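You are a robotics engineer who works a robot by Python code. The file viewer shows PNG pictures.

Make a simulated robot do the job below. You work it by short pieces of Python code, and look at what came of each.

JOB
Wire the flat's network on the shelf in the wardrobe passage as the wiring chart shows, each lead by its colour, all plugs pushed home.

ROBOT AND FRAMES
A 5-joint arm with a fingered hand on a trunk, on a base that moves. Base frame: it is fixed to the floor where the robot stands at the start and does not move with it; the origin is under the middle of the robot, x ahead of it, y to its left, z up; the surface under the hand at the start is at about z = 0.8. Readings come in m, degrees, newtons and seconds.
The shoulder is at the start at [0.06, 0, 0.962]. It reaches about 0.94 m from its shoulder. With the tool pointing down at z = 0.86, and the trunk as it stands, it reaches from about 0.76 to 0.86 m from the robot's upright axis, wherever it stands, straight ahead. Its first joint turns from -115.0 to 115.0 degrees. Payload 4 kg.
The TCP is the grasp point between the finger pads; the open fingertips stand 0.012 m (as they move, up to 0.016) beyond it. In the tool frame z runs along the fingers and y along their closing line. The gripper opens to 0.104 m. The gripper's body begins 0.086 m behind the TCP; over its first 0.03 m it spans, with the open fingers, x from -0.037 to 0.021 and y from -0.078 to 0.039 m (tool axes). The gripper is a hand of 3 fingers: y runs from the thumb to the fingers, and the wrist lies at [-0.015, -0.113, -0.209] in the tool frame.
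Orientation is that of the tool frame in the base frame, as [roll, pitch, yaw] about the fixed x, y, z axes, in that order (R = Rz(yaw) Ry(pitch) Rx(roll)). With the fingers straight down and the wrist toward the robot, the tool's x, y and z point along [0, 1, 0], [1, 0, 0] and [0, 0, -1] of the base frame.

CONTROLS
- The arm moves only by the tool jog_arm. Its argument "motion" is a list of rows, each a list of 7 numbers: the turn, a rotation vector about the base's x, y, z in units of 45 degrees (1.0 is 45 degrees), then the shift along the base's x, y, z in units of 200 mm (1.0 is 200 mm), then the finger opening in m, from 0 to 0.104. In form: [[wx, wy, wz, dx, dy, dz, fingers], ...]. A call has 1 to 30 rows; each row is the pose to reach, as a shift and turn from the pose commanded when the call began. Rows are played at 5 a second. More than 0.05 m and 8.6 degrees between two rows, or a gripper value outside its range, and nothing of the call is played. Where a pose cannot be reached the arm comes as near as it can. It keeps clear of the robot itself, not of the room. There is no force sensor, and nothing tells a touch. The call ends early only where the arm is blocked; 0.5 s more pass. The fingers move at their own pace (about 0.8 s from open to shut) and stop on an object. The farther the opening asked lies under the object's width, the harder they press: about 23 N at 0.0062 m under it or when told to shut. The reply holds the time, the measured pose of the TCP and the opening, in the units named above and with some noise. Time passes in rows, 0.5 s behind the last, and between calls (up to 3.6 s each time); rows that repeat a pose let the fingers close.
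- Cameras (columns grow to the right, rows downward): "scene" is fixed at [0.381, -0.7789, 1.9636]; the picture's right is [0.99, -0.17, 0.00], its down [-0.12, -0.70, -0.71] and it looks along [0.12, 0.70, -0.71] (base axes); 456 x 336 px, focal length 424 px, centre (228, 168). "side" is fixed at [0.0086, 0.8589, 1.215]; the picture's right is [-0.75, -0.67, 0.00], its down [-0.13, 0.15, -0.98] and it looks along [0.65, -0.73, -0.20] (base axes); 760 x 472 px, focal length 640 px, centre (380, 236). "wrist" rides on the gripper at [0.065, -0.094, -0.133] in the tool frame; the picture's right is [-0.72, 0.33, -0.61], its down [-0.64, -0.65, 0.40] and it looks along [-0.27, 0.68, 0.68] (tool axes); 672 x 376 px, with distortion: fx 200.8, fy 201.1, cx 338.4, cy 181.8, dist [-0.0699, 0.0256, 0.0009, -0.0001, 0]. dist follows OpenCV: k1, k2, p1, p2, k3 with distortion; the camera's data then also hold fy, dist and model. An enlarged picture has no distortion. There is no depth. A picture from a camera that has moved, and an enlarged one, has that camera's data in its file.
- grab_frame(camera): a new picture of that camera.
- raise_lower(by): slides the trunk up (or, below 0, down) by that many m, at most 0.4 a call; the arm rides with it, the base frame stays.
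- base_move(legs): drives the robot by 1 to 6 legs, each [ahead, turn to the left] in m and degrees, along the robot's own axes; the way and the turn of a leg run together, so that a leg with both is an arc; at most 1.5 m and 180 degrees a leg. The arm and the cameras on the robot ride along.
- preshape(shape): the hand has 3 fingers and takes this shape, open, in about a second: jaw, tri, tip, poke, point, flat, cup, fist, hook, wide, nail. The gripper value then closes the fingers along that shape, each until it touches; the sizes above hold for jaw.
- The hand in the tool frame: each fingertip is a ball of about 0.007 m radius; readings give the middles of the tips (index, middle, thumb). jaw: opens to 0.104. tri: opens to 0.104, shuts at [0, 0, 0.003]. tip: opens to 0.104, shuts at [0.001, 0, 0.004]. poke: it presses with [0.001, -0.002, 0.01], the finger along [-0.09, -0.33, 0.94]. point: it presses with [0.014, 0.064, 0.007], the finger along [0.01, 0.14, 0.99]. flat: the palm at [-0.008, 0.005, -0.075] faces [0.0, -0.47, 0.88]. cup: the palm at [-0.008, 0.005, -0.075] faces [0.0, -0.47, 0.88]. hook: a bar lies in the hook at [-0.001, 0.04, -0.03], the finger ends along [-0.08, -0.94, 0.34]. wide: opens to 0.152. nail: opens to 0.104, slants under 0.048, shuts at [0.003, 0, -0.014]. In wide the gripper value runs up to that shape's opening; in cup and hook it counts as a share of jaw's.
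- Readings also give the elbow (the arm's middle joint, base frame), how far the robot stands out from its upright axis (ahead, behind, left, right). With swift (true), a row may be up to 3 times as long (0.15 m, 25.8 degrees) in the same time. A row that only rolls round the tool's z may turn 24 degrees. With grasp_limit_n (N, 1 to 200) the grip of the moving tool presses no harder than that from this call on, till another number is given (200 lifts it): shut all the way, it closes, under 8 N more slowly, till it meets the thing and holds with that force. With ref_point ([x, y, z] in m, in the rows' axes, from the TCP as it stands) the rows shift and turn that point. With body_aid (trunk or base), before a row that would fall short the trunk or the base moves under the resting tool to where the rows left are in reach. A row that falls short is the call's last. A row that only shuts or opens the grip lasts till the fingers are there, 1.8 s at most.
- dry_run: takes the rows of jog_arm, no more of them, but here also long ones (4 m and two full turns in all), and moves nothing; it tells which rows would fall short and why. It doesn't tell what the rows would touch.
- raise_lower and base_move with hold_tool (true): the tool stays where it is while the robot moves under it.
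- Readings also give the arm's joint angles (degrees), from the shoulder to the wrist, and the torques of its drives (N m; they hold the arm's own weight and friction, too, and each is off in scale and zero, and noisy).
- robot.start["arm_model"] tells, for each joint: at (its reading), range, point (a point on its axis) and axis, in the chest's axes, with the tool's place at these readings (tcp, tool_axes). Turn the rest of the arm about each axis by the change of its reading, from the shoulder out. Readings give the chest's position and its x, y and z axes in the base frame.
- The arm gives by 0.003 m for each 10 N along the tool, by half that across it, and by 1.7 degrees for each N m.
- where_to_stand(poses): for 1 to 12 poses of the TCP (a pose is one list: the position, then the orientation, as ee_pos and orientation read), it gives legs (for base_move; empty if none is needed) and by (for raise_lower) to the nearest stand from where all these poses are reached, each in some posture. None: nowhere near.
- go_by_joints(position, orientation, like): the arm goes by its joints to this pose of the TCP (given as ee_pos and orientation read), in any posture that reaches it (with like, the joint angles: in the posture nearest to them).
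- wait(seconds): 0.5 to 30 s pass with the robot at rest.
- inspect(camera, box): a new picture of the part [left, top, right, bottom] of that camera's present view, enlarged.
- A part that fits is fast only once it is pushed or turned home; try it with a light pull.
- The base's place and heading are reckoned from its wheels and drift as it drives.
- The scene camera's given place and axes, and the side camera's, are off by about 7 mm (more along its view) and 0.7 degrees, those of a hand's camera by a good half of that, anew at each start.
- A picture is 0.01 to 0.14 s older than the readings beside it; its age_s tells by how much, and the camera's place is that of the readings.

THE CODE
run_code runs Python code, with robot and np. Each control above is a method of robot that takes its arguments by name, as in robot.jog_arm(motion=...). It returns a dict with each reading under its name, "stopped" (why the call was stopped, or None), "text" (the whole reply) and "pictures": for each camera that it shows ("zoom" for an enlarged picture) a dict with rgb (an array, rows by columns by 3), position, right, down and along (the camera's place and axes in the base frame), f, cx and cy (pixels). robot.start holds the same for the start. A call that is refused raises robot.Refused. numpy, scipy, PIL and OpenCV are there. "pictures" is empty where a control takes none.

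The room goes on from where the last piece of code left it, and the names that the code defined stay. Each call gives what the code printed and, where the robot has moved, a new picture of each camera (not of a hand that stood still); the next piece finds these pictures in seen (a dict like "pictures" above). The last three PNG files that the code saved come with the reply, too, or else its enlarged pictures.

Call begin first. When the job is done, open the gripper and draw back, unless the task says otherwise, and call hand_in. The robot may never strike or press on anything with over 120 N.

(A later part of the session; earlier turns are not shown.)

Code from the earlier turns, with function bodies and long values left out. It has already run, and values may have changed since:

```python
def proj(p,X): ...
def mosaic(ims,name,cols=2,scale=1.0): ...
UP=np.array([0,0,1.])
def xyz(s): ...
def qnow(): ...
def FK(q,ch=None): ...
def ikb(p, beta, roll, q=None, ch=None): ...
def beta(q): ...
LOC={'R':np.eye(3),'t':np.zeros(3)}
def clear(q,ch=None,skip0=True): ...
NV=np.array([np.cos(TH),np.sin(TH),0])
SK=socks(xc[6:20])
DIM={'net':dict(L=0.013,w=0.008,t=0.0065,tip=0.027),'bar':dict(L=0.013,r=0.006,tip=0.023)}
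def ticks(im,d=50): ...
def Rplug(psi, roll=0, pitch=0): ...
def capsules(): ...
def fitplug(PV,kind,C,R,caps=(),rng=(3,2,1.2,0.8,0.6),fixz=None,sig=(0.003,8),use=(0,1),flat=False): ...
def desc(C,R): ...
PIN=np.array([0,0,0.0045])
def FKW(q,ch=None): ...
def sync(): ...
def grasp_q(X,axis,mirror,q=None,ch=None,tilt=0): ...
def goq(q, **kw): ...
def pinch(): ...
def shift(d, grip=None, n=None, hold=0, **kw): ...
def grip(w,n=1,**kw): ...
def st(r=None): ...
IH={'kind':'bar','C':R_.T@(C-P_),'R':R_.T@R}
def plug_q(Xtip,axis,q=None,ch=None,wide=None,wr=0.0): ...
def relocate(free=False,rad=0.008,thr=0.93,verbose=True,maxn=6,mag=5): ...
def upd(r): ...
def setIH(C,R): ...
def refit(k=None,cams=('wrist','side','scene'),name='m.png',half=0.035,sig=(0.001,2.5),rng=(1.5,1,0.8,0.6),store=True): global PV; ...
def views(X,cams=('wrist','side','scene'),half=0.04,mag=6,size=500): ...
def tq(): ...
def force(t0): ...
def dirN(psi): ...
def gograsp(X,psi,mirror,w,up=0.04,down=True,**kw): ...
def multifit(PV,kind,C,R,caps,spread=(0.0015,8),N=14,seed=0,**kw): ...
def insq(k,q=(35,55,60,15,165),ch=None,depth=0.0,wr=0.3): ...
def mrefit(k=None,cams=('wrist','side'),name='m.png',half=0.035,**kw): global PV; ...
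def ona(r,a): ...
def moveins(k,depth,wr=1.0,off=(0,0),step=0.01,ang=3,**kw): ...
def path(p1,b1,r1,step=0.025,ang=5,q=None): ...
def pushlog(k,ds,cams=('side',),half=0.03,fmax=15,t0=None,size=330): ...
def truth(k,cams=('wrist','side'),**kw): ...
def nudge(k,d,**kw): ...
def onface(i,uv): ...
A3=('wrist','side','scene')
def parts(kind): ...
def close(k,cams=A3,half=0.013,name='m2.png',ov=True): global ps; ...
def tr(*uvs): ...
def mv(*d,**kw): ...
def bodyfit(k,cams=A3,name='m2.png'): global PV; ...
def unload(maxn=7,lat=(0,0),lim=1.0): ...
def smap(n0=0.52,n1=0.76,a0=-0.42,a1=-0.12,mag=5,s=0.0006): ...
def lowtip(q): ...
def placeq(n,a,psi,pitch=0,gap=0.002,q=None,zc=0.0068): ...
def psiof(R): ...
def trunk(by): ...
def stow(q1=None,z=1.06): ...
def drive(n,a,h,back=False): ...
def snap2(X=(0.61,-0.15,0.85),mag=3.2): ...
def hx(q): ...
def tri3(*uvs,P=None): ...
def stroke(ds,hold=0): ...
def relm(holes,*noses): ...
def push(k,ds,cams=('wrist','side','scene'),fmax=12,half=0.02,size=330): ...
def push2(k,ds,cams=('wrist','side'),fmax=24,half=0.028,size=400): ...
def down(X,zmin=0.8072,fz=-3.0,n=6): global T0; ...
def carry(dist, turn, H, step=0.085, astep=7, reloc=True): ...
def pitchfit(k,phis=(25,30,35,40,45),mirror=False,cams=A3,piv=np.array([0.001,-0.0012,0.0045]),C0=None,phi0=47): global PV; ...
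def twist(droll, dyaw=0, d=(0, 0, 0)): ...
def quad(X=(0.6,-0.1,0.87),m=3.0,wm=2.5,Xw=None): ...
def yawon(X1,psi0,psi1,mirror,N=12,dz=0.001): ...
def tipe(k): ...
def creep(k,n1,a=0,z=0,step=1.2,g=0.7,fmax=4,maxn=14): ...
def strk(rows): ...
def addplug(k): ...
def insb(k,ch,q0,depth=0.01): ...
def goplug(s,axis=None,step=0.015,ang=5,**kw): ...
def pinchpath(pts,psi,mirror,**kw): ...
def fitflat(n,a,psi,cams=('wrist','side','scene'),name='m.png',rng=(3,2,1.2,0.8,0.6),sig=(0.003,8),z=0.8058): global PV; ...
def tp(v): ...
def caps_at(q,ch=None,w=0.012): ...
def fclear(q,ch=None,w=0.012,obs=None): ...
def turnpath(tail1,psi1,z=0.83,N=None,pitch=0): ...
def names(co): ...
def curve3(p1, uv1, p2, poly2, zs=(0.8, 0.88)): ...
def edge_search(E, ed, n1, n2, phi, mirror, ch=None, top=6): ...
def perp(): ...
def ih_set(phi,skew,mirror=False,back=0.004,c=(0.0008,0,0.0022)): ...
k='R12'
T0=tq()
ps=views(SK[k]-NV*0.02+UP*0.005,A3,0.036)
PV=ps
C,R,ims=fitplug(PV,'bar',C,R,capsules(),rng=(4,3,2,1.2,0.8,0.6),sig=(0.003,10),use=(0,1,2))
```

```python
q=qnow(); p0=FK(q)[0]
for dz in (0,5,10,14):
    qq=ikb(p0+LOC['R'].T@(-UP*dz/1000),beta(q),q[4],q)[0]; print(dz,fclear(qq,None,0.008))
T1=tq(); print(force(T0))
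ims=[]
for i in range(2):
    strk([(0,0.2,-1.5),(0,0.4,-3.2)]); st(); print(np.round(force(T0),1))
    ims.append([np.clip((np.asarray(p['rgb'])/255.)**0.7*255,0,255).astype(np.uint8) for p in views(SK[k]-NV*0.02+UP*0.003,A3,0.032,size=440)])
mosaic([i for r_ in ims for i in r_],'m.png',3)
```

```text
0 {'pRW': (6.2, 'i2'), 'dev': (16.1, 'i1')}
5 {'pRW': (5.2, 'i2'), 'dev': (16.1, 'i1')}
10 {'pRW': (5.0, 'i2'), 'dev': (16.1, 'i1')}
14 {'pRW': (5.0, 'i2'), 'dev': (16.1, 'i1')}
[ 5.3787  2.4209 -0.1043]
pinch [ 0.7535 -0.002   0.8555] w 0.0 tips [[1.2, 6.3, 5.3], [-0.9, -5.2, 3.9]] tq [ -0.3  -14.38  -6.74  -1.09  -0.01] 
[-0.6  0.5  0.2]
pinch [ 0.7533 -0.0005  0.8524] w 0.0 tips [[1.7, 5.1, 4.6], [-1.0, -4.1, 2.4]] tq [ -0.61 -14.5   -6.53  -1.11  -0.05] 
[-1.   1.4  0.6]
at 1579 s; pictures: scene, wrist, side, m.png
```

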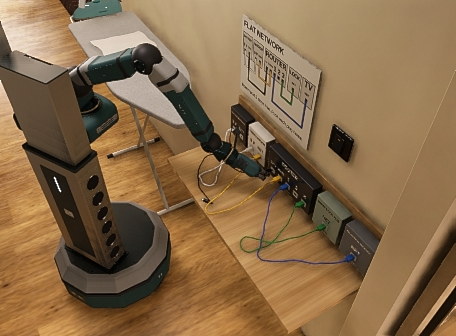

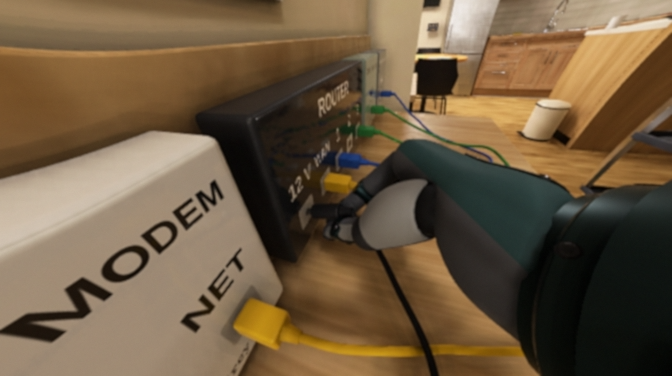

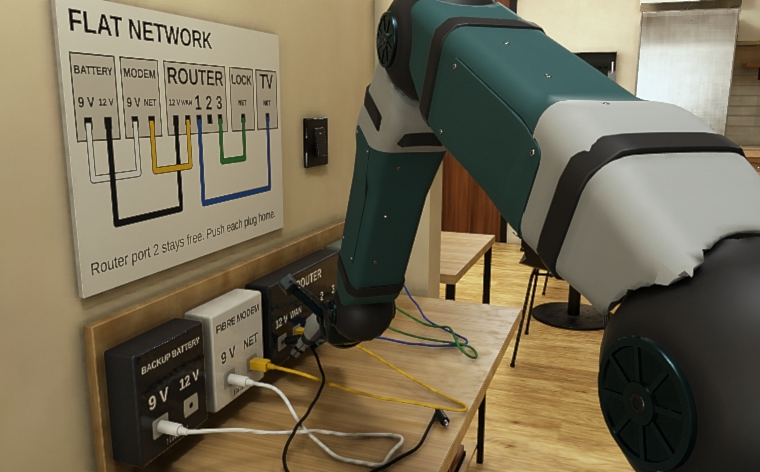

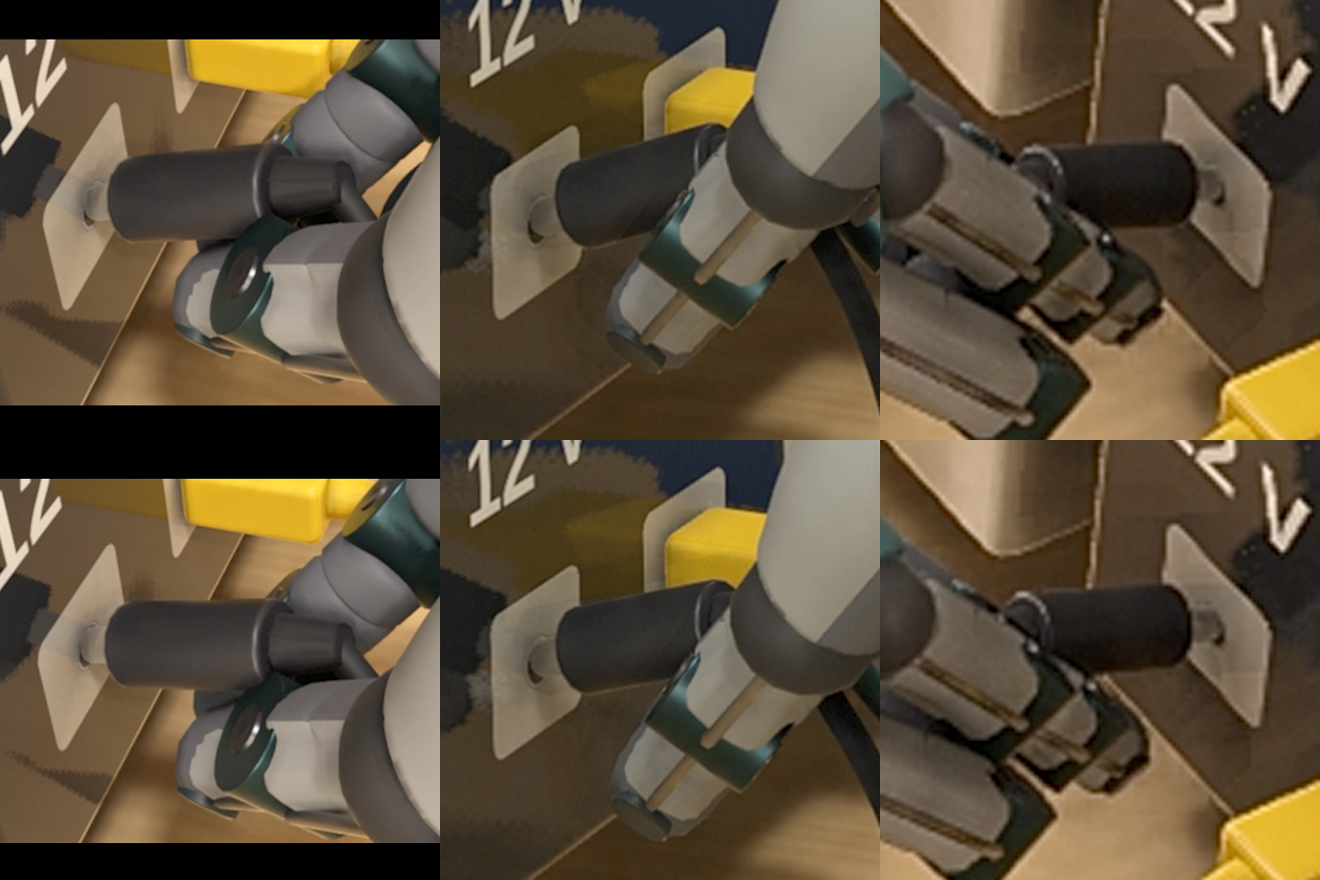

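```python
strk([(0,0,-2),(0,0,-4),(-2,0,-6),(-5,0,-7),(-9,1,-7),(-14,2,-7),(-20,4,-7),(-28,6,-6),(-36,8,-4),(-45,10,-2)])
st()
ps=views(pinch(),A3,0.06); mosaic([ticks(np.clip((np.asarray(p['rgb'])/255.)**0.7*255,0,255).astype(np.uint8)) for p in ps],'m.png',3)
```

```text
pinch [0.7074 0.0101 0.849 ] w 0.0 tips [[2.3, 2.0, 3.8], [-2.4, -6.8, 3.1]] tq [ -0.02 -14.    -5.64  -1.05  -0.03]
at 1581 s; pictures: scene, wrist, side, m.png
```

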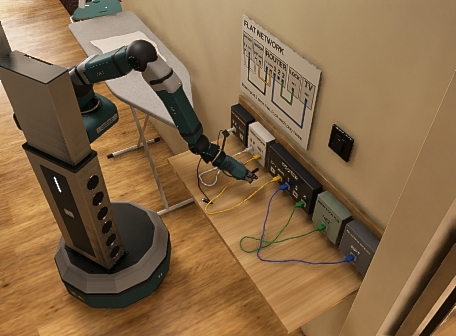

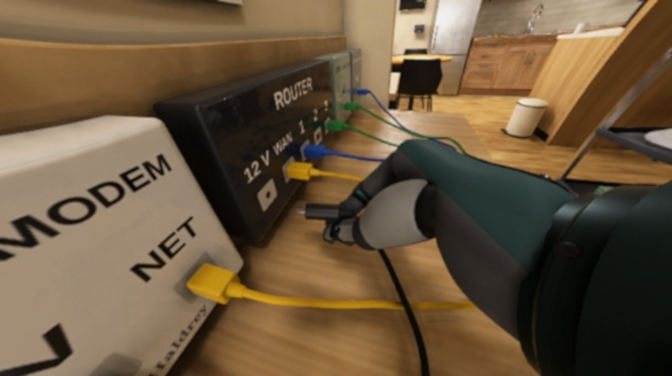

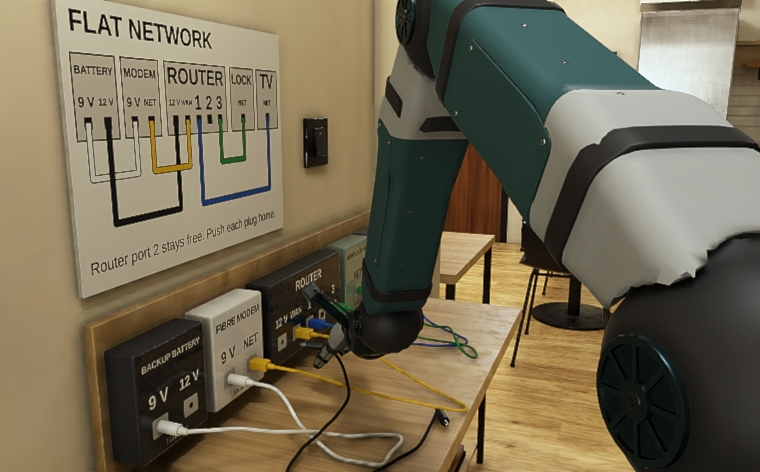

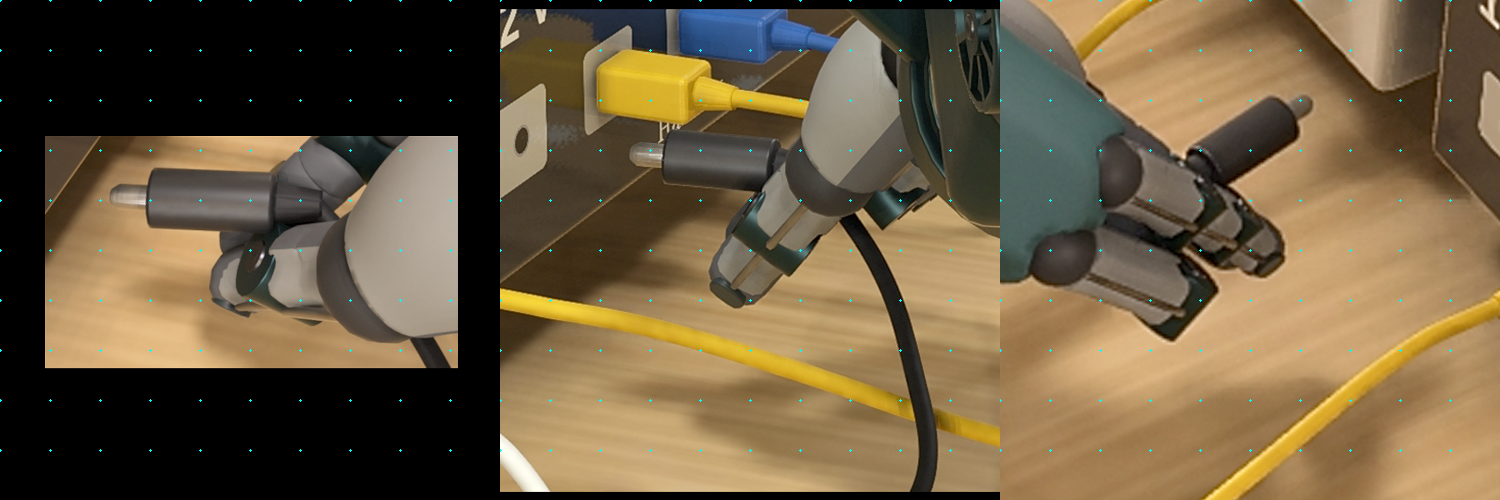

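```python
a_=tri3((112,196),(132,153),(310,100)); b_=tri3((272,200),(275,167),(200,165)); print(a_,b_)
d=a_[0]-b_[0]; ps0=np.degrees(np.arctan2(d[1],d[0])); pt=np.degrees(np.arcsin(-d[2]/np.linalg.norm(d))); print(ps0,pt,np.linalg.norm(d))
R=Rplug(ps0,0,pt); C=xyz(a_[0])-R[:,0]*0.023; PV=views(C,A3,0.036)
C,R,ims=fitplug(PV,'bar',C,R,capsules(),rng=(3,2,1.2,0.8,0.6),sig=(0.003,8),use=(0,1,2)); mosaic(ims,'m.png',3); setIH(C,R); print(tipe(k))
for dep in (0,0.005,0.01):
    q,e=insb(k,None,qnow(),dep); print(q.round(0),'%.1f'%e,fclear(q,None,0.004),clear(q))
```

```text
(array([0.7317, 0.024 , 0.8753]), array([0.4, 0.6, 0.3])) (array([0.6973, 0.0184, 0.8753]), array([1. , 1.2, 0.4]))
9.246112745563257 -0.0 0.03485283345726713
n,a,z [0.7094 0.02   0.8747] psi 10.7 pitch -1.7 roll 12.7 | in hand: C [ 20.   -7.1 -13.1] phi 42.4 skew -14.1
[-42.7624  24.5233  11.5784]
[81. 57. 81.  6. 73.] 0.0 {'pRW': (11.9, 'i2'), 'dev': (18.7, 't1')} (np.float64(0.0166), 'h1', 'pRW')
[80. 57. 80.  7. 73.] 0.0 {'pRW': (8.5, 'i2'), 'dev': (13.7, 't1')} (np.float64(0.0122), 'h1', 'pRW')
[80. 58. 79.  8. 74.] 0.0 {'pRW': (5.0, 'i3'), 'dev': (8.7, 't1')} (np.float64(0.008), 'h1', 'pRW')
at 1581 s; pictures: m.png
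```

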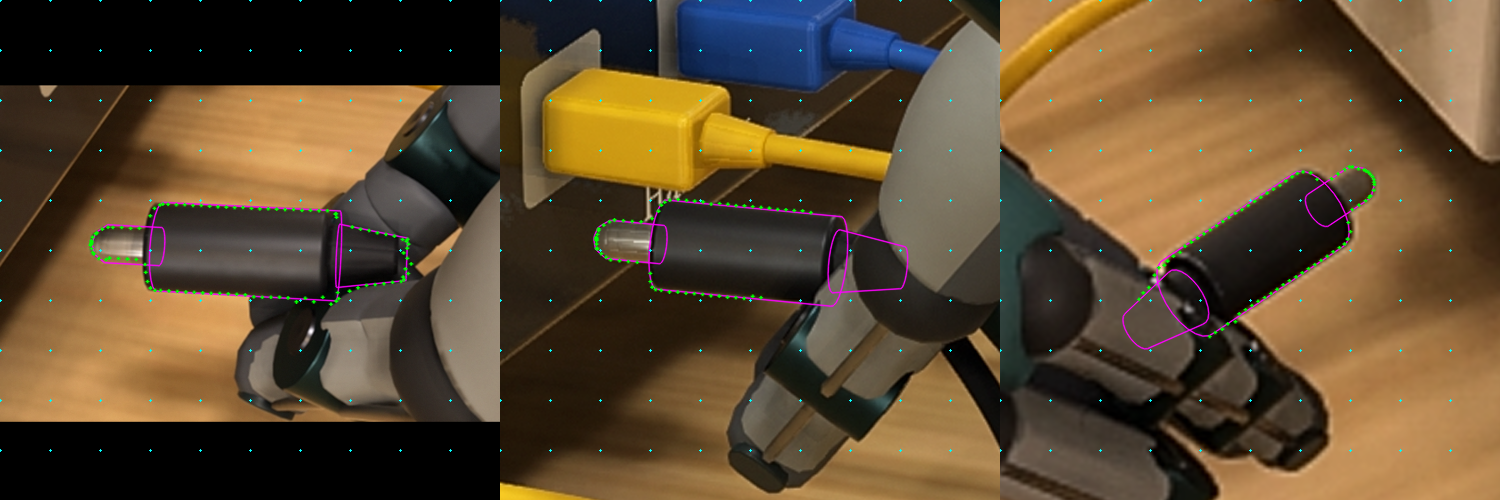

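```python
goplug((0.745,0.008,0.868),step=0.008); goplug((0.762,0.0,0.8640),step=0.008)
relocate(thr=0.86,verbose=False)
refit(k,sig=(0.002,6),rng=(3,2,1.2,0.8,0.6)); st()
```

```text
tip [0.7448 0.0082 0.8699] q [82.2 52.7 88.9  0.6 71. ] (np.float64(0.0466), 'h1', 'pRW') w 0.0
tip [0.762  0.0008 0.8608] q [81.5 55.8 83.6  3.4 71.7] (np.float64(0.0276), 'h1', 'pRW') w 0.0
n,a,z [0.7355 0.0027 0.8657] psi 4.2 pitch -10.2 roll 42.4 | in hand: C [ 18.8 -10.6 -17. ] phi 33.6 skew -21.2
tip-socket mm [-16.6   4.7   5.9] psi 4.2 pitch -10.2 roll 42.4 w 0.0 tq [  0.18 -14.99  -7.5   -0.96  -0.07] tips [[2.9, -6.4, -0.5], [-6.8, 2.0, 1.4]]
pinch [0.7335 0.0026 0.8353] w 0.0 tips [[2.9, -6.4, -0.5], [-6.8, 2.0, 1.4]] tq [  0.18 -14.99  -7.5   -0.96  -0.07]
at 1584 s; pictures: scene, wrist, side, m.png
```

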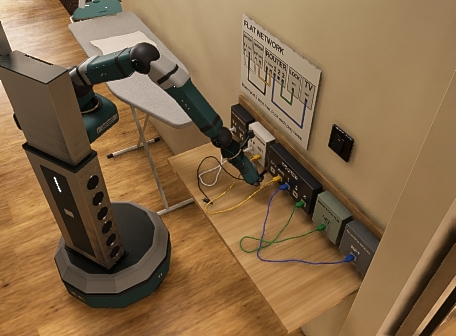

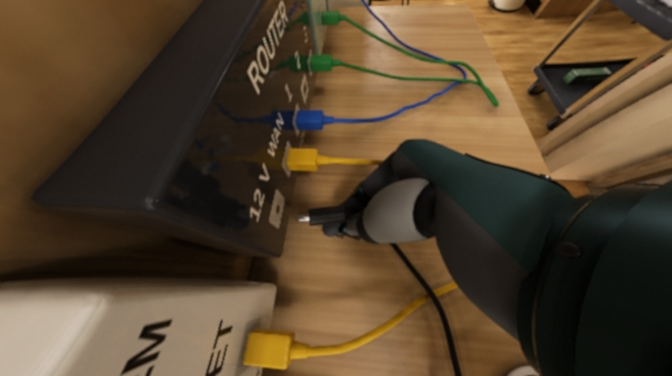

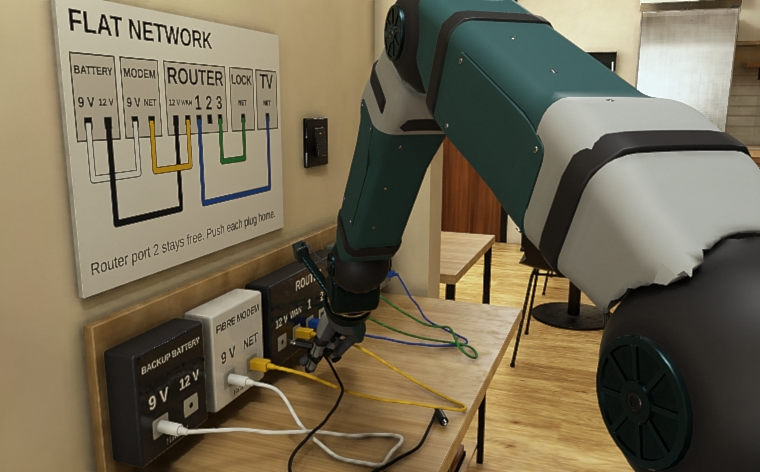

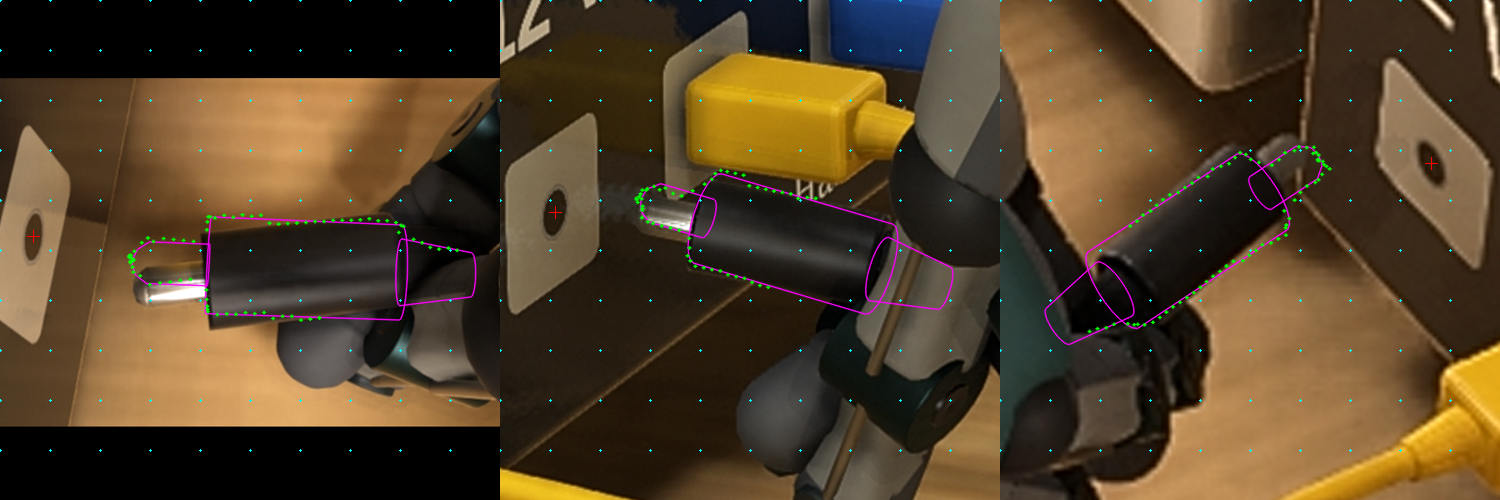

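```python
shift(xyz((0.675,0.012,0.838))-pinch(),n=6); 
q,phi,e=grasp_q(xyz((0.675,0.012,0.83)),dirN(12),False); goq(q,step=0.01); sync(); print(phi)
shift(xyz((0.675,0.012,0.813))-pinch(),n=4); st()
grip(0,grasp_limit_n=3); grip(0.012,5); grip(0.024,5); st()
ps=views(xyz((0.675,0.018,0.815)),A3,0.05); mosaic([ticks(np.clip((np.asarray(p['rgb'])/255.)**0.7*255,0,255).astype(np.uint8)) for p in ps],'m.png',3)
```

```text
19.519920614876717
pinch [0.6756 0.0097 0.8114] w 0.0 tips [[2.9, -6.4, -0.5], [-6.8, 2.9, 0.7]] tq [ -0.06 -14.52  -6.84  -0.97  -0.03] 
pinch [0.6755 0.0099 0.8119] w 0.0244 tips [[-0.3, 18.8, 4.9], [0.4, -20.1, 3.1]] tq [  0.02 -14.41  -6.89  -0.87   0.02]
at 1594 s; pictures: scene, wrist, side, m.png
```

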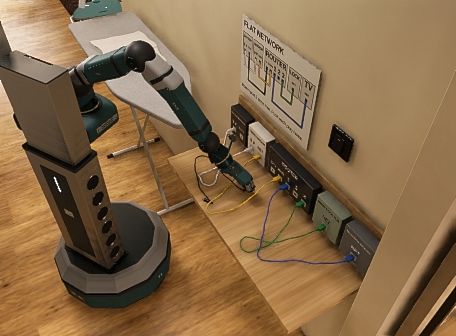

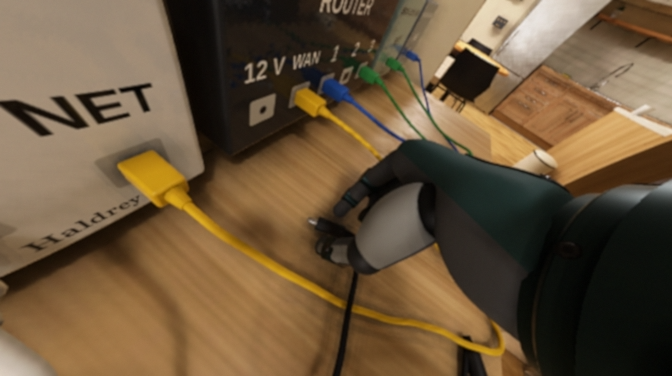

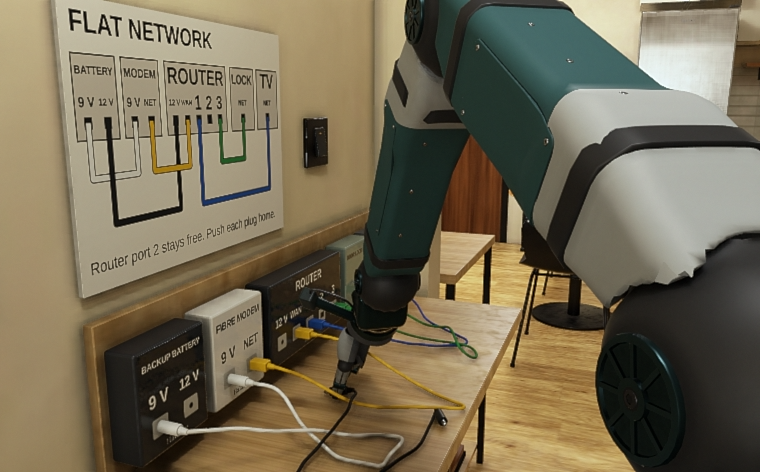

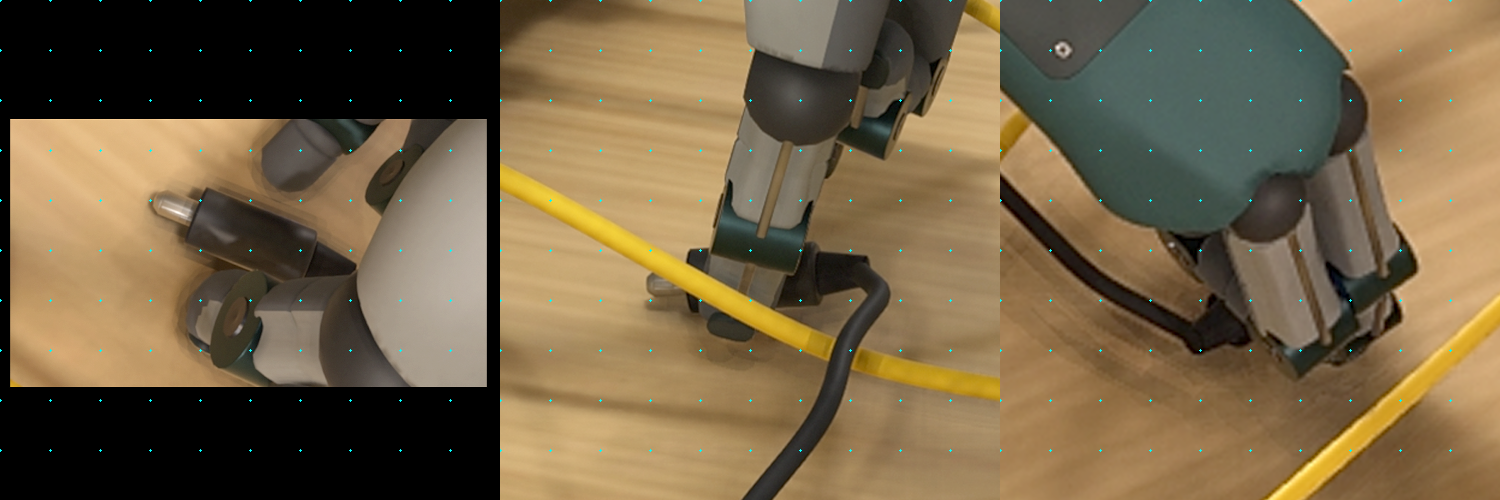

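```python
shift(UP*0.035,n=5)
ps=views(xyz((0.675,0.015,0.808)),A3,0.04); mosaic([ticks(np.clip((np.asarray(p['rgb'])/255.)**0.7*255,0,255).astype(np.uint8)) for p in ps],'m2.png',3)
R=Rplug(10,0,8); C=xyz((0.676,0.013,0.8065)); PV=ps
C,R,ims=fitplug(PV,'bar',C,R,capsules(),rng=(4,3,2,1.2,0.8,0.6),sig=(0.004,10),use=(0,1,2)); mosaic(ims,'m.png',3); print(desc(C,R))
```

```text
n,a,z [0.676  0.0119 0.8074] psi 11.2 pitch 2.6 roll 20.7
at 1596 s; pictures: scene, wrist, side, m2.png, m.png
```

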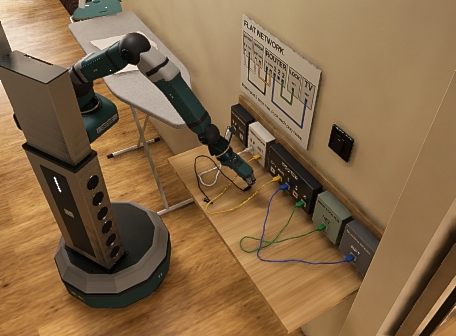

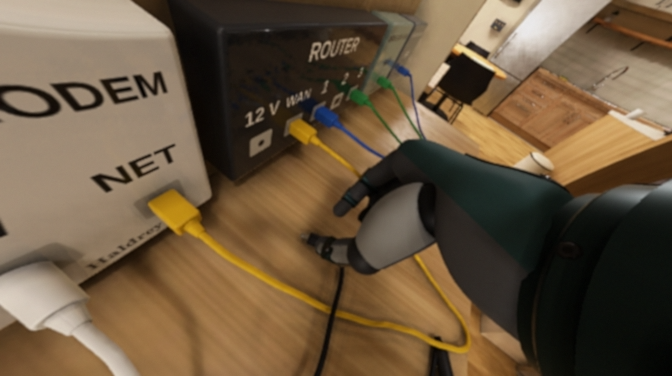

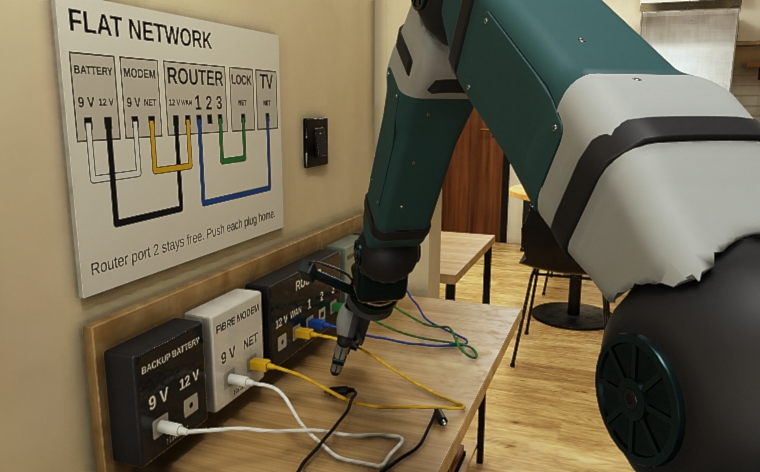

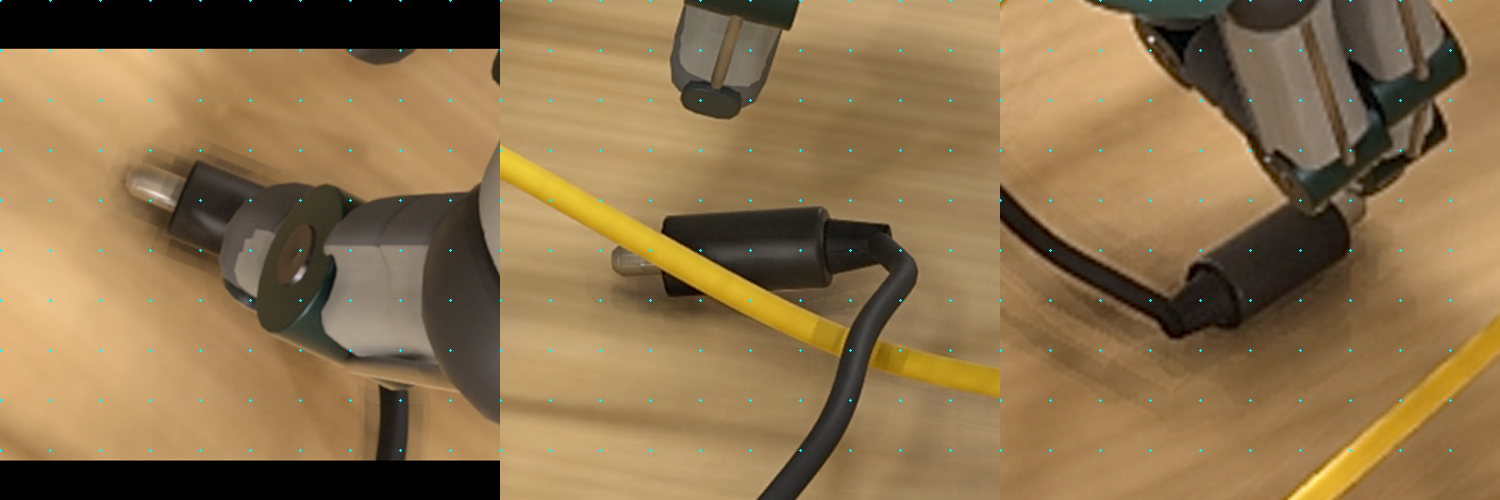

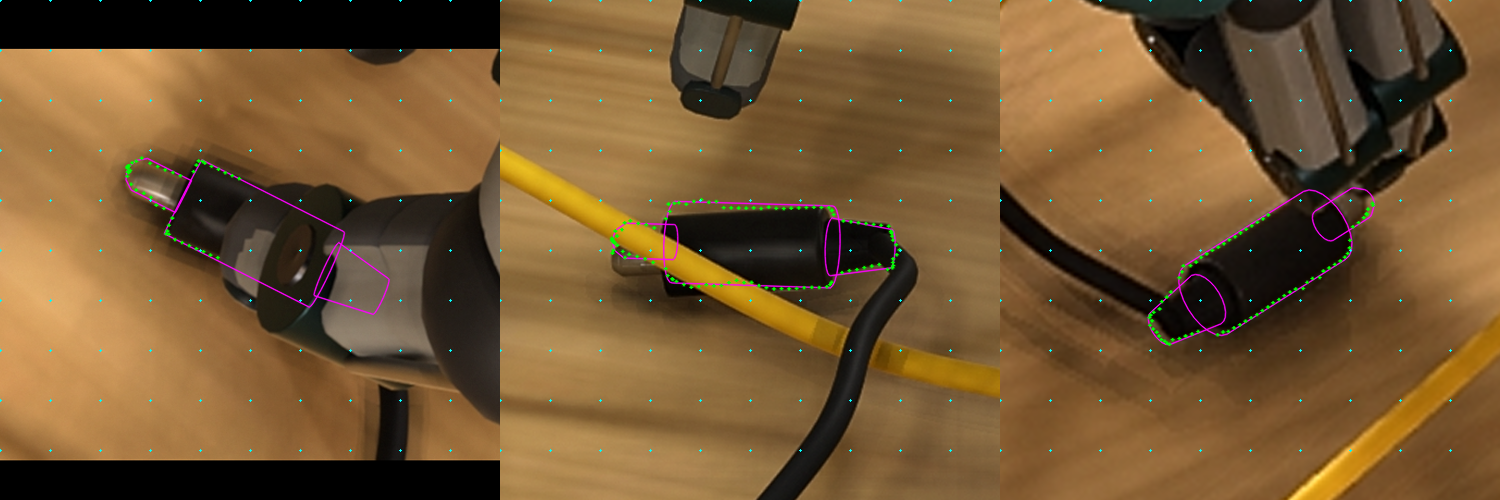

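```python
a_=tri3((128,177),(112,260),(362,200)); b_=tri3(None,(390,244),(170,325)); print(a_,b_)
d=a_[0]-b_[0]; ps0=np.degrees(np.arctan2(d[1],d[0])); pt=np.degrees(np.arcsin(-d[2]/np.linalg.norm(d))); print(ps0,pt,np.linalg.norm(d))
R=Rplug(ps0,0,pt); C=xyz((a_[0]*25+b_[0]*23)/48)
C,R,ims=fitplug(PV,'bar',C,R,capsules(),rng=(1.0,0.8,0.6),sig=(0.001,2),use=(0,1,2)); mosaic(ims,'m.png',3); print(desc(C,R))
Cp,Rp_=C.copy(),R.copy(); axp=R[:,0].copy(); Xt=C+axp*DIM['bar']['tip']
for phi,sk in ((30,0),(30,3),(33,0),(33,3),(36,0),(36,3),(39,0)):
    ih_set(phi,sk,back=0.004,c=(0.0003,0,0.004)); qg,e=plug_q(Xt,axp,[80,50,95,-10,30]); R_=FKW(qg)[1]
    q,e2=insb('R12',None,[80,55,80,0,56],0.01)
    print(phi,sk,qg.round(0),'e %.1f'%np.linalg.norm(e),'yincl %.0f'%np.degrees(np.arcsin(-R_[2,1])),'pinch z %.4f'%(FKW(qg)[0]+R_@PIN)[2],'| ins',q.round(0),'%.1f'%e2,'yincl %.0f'%np.degrees(np.arcsin(-FKW(q)[1][2,1])),fclear(q,None,0.012))
```

```text
(array([0.6981, 0.0174, 0.8043]), array([0.8, 0.7, 0.5])) (array([0.6545, 0.0067, 0.809 ]), array([0.4, 0.4]))
13.788613331726093 5.976615148094321 0.04513911829001545
n,a,z [0.6763 0.0125 0.8064] psi 14.1 pitch 6.8 roll 5.1
30 0 [ 84.  63. 104. -62.  18.] e 0.6 yincl -36 pinch z 0.8065 | ins [80. 56. 78.  8. 53.] 0.0 yincl 10 {'pRW': (3.2, 'i2'), 'dev': (8.8, 'i1')}
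30 3 [ 84.  63. 104. -62.  15.] e 2.4 yincl -37 pinch z 0.8067 | ins [80. 55. 80.  3. 49.] 0.0 yincl 5 {'pRW': (4.6, 'i2'), 'dev': (8.2, 'i1')}
33 0 [ 84.  63. 104. -62.  20.] e 2.8 yincl -35 pinch z 0.8068 | ins [80. 55. 81.  1. 53.] 0.0 yincl 7 {'pRW': (4.3, 'i2'), 'dev': (8.7, 'i1')}
33 3 [ 84.  63. 104. -62.  17.] e 4.7 yincl -36 pinch z 0.8070 | ins [80. 54. 84. -5. 49.] 0.0 yincl 2 {'pRW': (5.9, 'i2'), 'dev': (8.2, 'i1')}
36 0 [ 84.  63. 104. -62.  22.] e 5.1 yincl -34 pinch z 0.8070 | ins [80. 54. 85. -6. 53.] 0.0 yincl 3 {'pRW': (5.4, 'i2'), 'dev': (8.7, 'i1')}
36 3 [ 84.  63. 104. -62.  20.] e 7.0 yincl -35 pinch z 0.8073 | ins [ 80.  54.  87. -12.  49.] 0.0 yincl -2 {'pRW': (7.2, 'i2'), 'dev': (8.2, 'i1')}
39 0 [ 84.  63. 104. -62.  25.] e 7.3 yincl -33 pinch z 0.8073 | ins [ 80.  55.  88. -14.  54.] 0.0 yincl 0 {'pRW': (6.6, 'i2'), 'dev': (8.7, 'i1')}
at 1596 s; pictures: m.png
```

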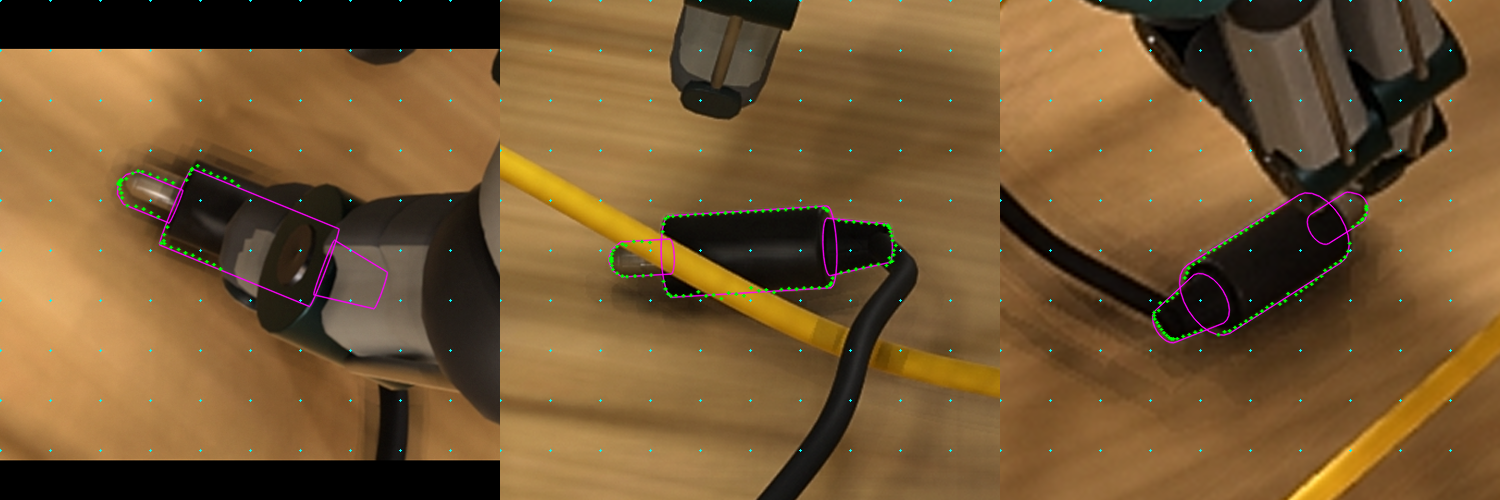

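```python
X=Cp-axp*0.0045; X[2]=0.807
gograsp(X,7,False,0.020,up=0.03)
down(X,zmin=0.8064,fz=-2.0,n=7)
IH['kind']='bar'; setIH(Cp,Rp_)
grip(0.015,2); grip(0,grasp_limit_n=5); st(); print(force(T0))
grip(0,grasp_limit_n=13); st()
shift(UP*0.012,n=4); shift(UP*0.035,n=4); st()
refit(sig=(0.002,6),rng=(3,2,1.2,0.8,0.6)); perp()
```

```text
q [ 84.7  54.1  94.6 -11.7  36.5] phi 23.9 err 0.00 (np.float64(0.0292), 'h3', 'shelf')
[0.6731 0.0106 0.8103] [ 0.8  0.2 -0.4]
[0.6723 0.0119 0.8091] [ 0.4  0.2 -0.3]
[0.67   0.0114 0.8088] [-0.8  0.4 -0.6]
[0.6714 0.0123 0.8088] [ 1.7  1.9 -3.2]
n,a,z [0.6763 0.0125 0.8064] psi 14.1 pitch 6.8 roll 5.1 | in hand: C [3.5 0.4 8.6] phi 30.8 skew -6.9
pinch [0.6732 0.0124 0.8075] w 0.0177 tips [[0.5, 12.9, 3.0], [1.1, -12.0, 2.3]] tq [  0.37 -12.67  -5.82  -0.69  -0.12] 
[-0.0578 -0.9143 -2.8003]
pinch [0.673  0.0123 0.8076] w 0.0137 tips [[1.0, 11.4, 2.5], [0.4, -9.8, 1.4]] tq [  0.42 -13.16  -5.38  -0.61  -0.08] 
pinch [0.6711 0.009  0.8548] w 0.0131 tips [[1.8, 12.4, 4.1], [1.3, -11.1, 2.1]] tq [ -0.44 -14.03  -7.06  -0.83   0.  ] 
n,a,z [0.6765 0.0064 0.8488] psi 12.5 pitch 5.1 roll -4.7 | in hand: C [ 2.2  3.2 12.1] phi 29.0 skew -5.4
offset mm 7.5, centre ahead of tips 4.7
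at 1606 s; pictures: scene, wrist, side, m.png
```

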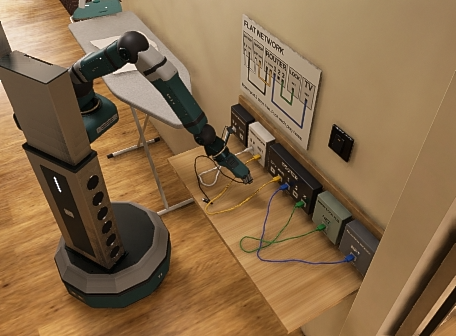

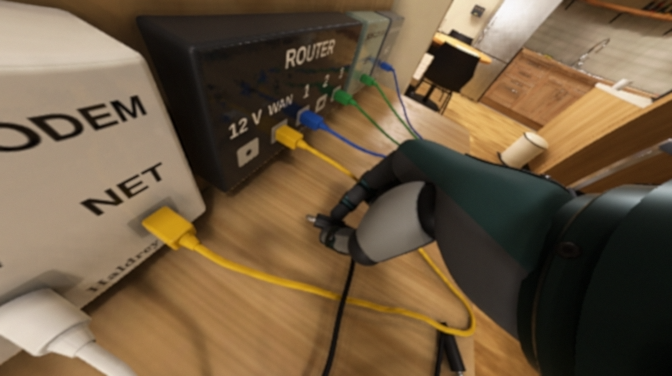

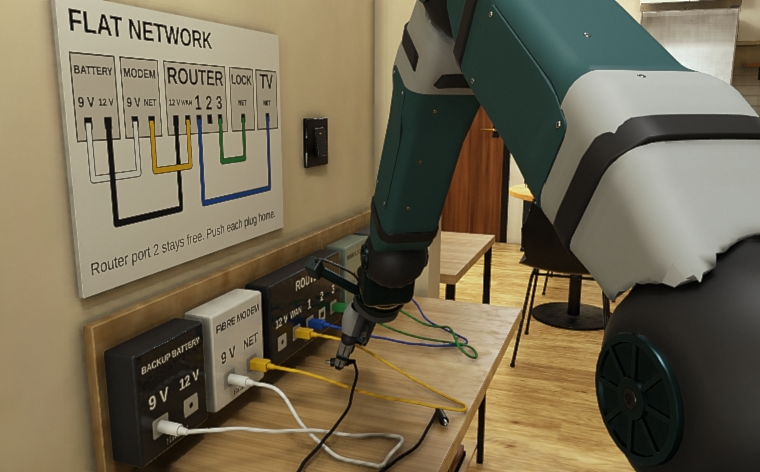

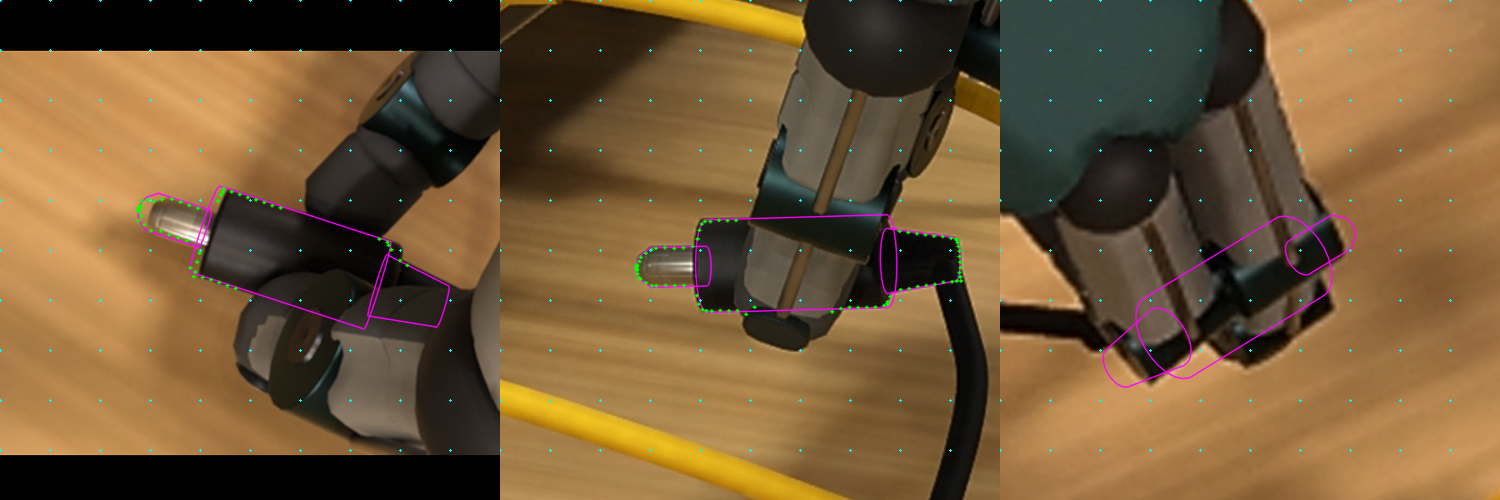

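```python
IH['C']=np.array([0.0035,0,0.0075])
goplug((0.725,0.006,0.870),step=0.012); goplug((0.753,0.0,0.8645),step=0.012)
relocate(thr=0.86)
refit(k,sig=(0.002,6),rng=(3,2,1.2,0.8,0.6)); st(); perp()
for dep in (0.0055,0.01):
    q,e=insb(k,None,qnow(),dep); print(q.round(0),fclear(q),clear(q))
```

```text
tip [0.726  0.0093 0.8688] q [83.4 49.3 86.6 10.9 54.7] (np.float64(0.0576), 'h1', 'pRW') w 0.0131
tip [ 0.751  -0.0017  0.8653] q [82.1 53.5 78.7 15.4 56.1] (np.float64(0.0297), 'h1', 'pRW') w 0.0131
no socket seen
n,a,z [ 0.7268 -0.0026  0.8635] psi 0.6 pitch -7.8 roll 5.2 | in hand: C [1.9 1.4 8.3] phi 21.6 skew -8.1
tip-socket mm [-25.1  -2.1   2.9] psi 0.6 pitch -7.8 roll 5.2 w 0.0131 tq [ -0.27 -15.04  -8.47  -0.69  -0.06] tips [[1.8, 12.4, 4.1], [1.3, -11.1, 2.1]]
pinch [ 0.7235 -0.0015  0.8663] w 0.0131 tips [[1.8, 12.4, 4.1], [1.3, -11.1, 2.1]] tq [ -0.27 -15.04  -8.47  -0.69  -0.06] 
offset mm 4.7, centre ahead of tips 2.1
[80. 64. 54. 44. 58.] {'pRW': (-0.9, 'i2'), 'dev': (11.5, 't1')} (np.float64(0.0052), 'h1', 'pRW')
[80. 65. 52. 44. 58.] {'pRW': (-1.0, 'i2'), 'dev': (7.0, 't1')} (np.float64(0.005), 'h1', 'pRW')
at 1608 s; pictures: scene, wrist, side, m.png
```

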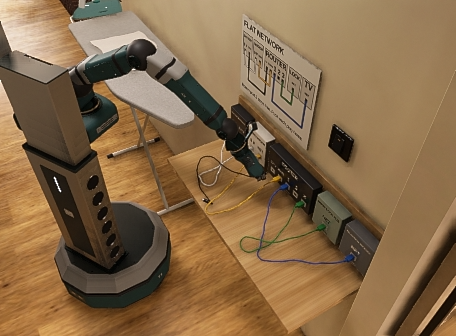

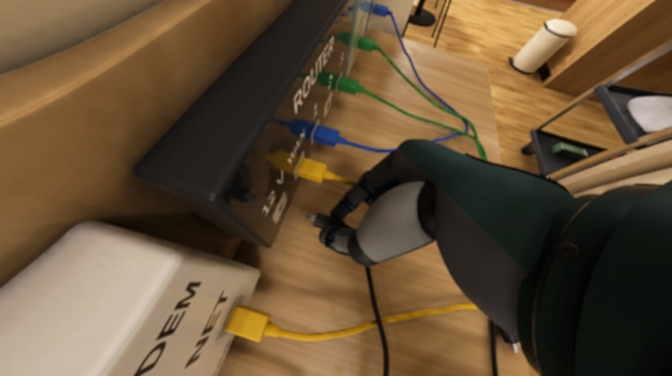

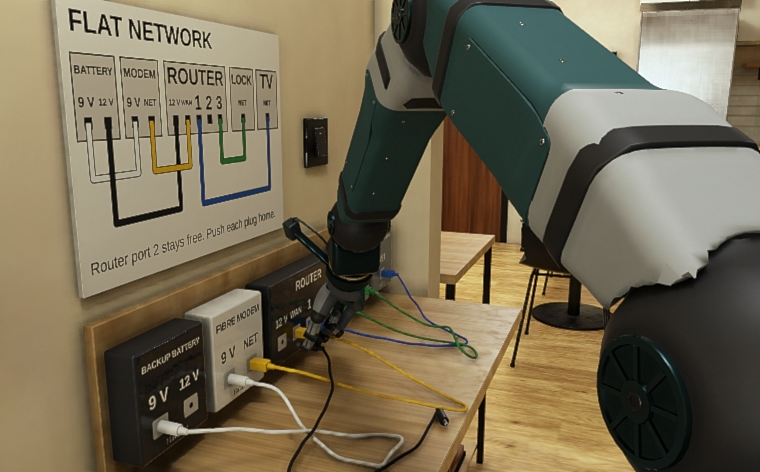

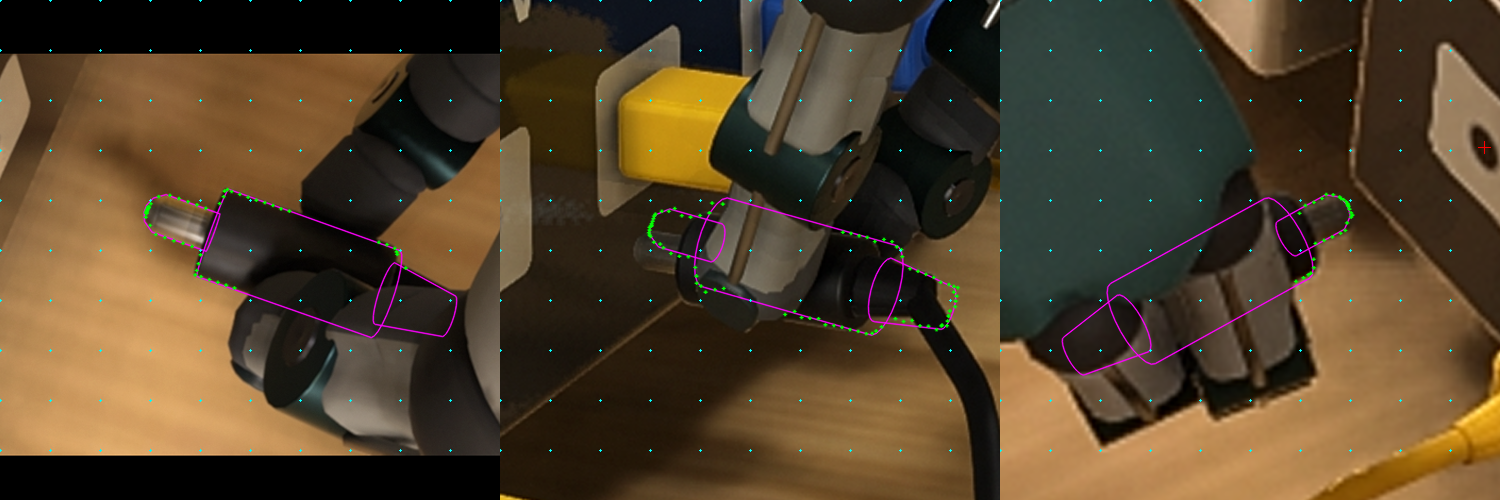

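```python
upd(robot.wait(seconds=0.5)); sync()
ps=views(SK[k]-NV*0.025,A3,0.04); mosaic([ticks(np.clip((np.asarray(p['rgb'])/255.)**0.7*255,0,255).astype(np.uint8)) for p in ps],'m.png',3)
for p in ps: print(np.round(proj(p,SK[k]),0))
```

```text
[102. 202.]
[112. 230.]
[379. 194.]
at 1609 s; pictures: scene, wrist, side, m.png
```

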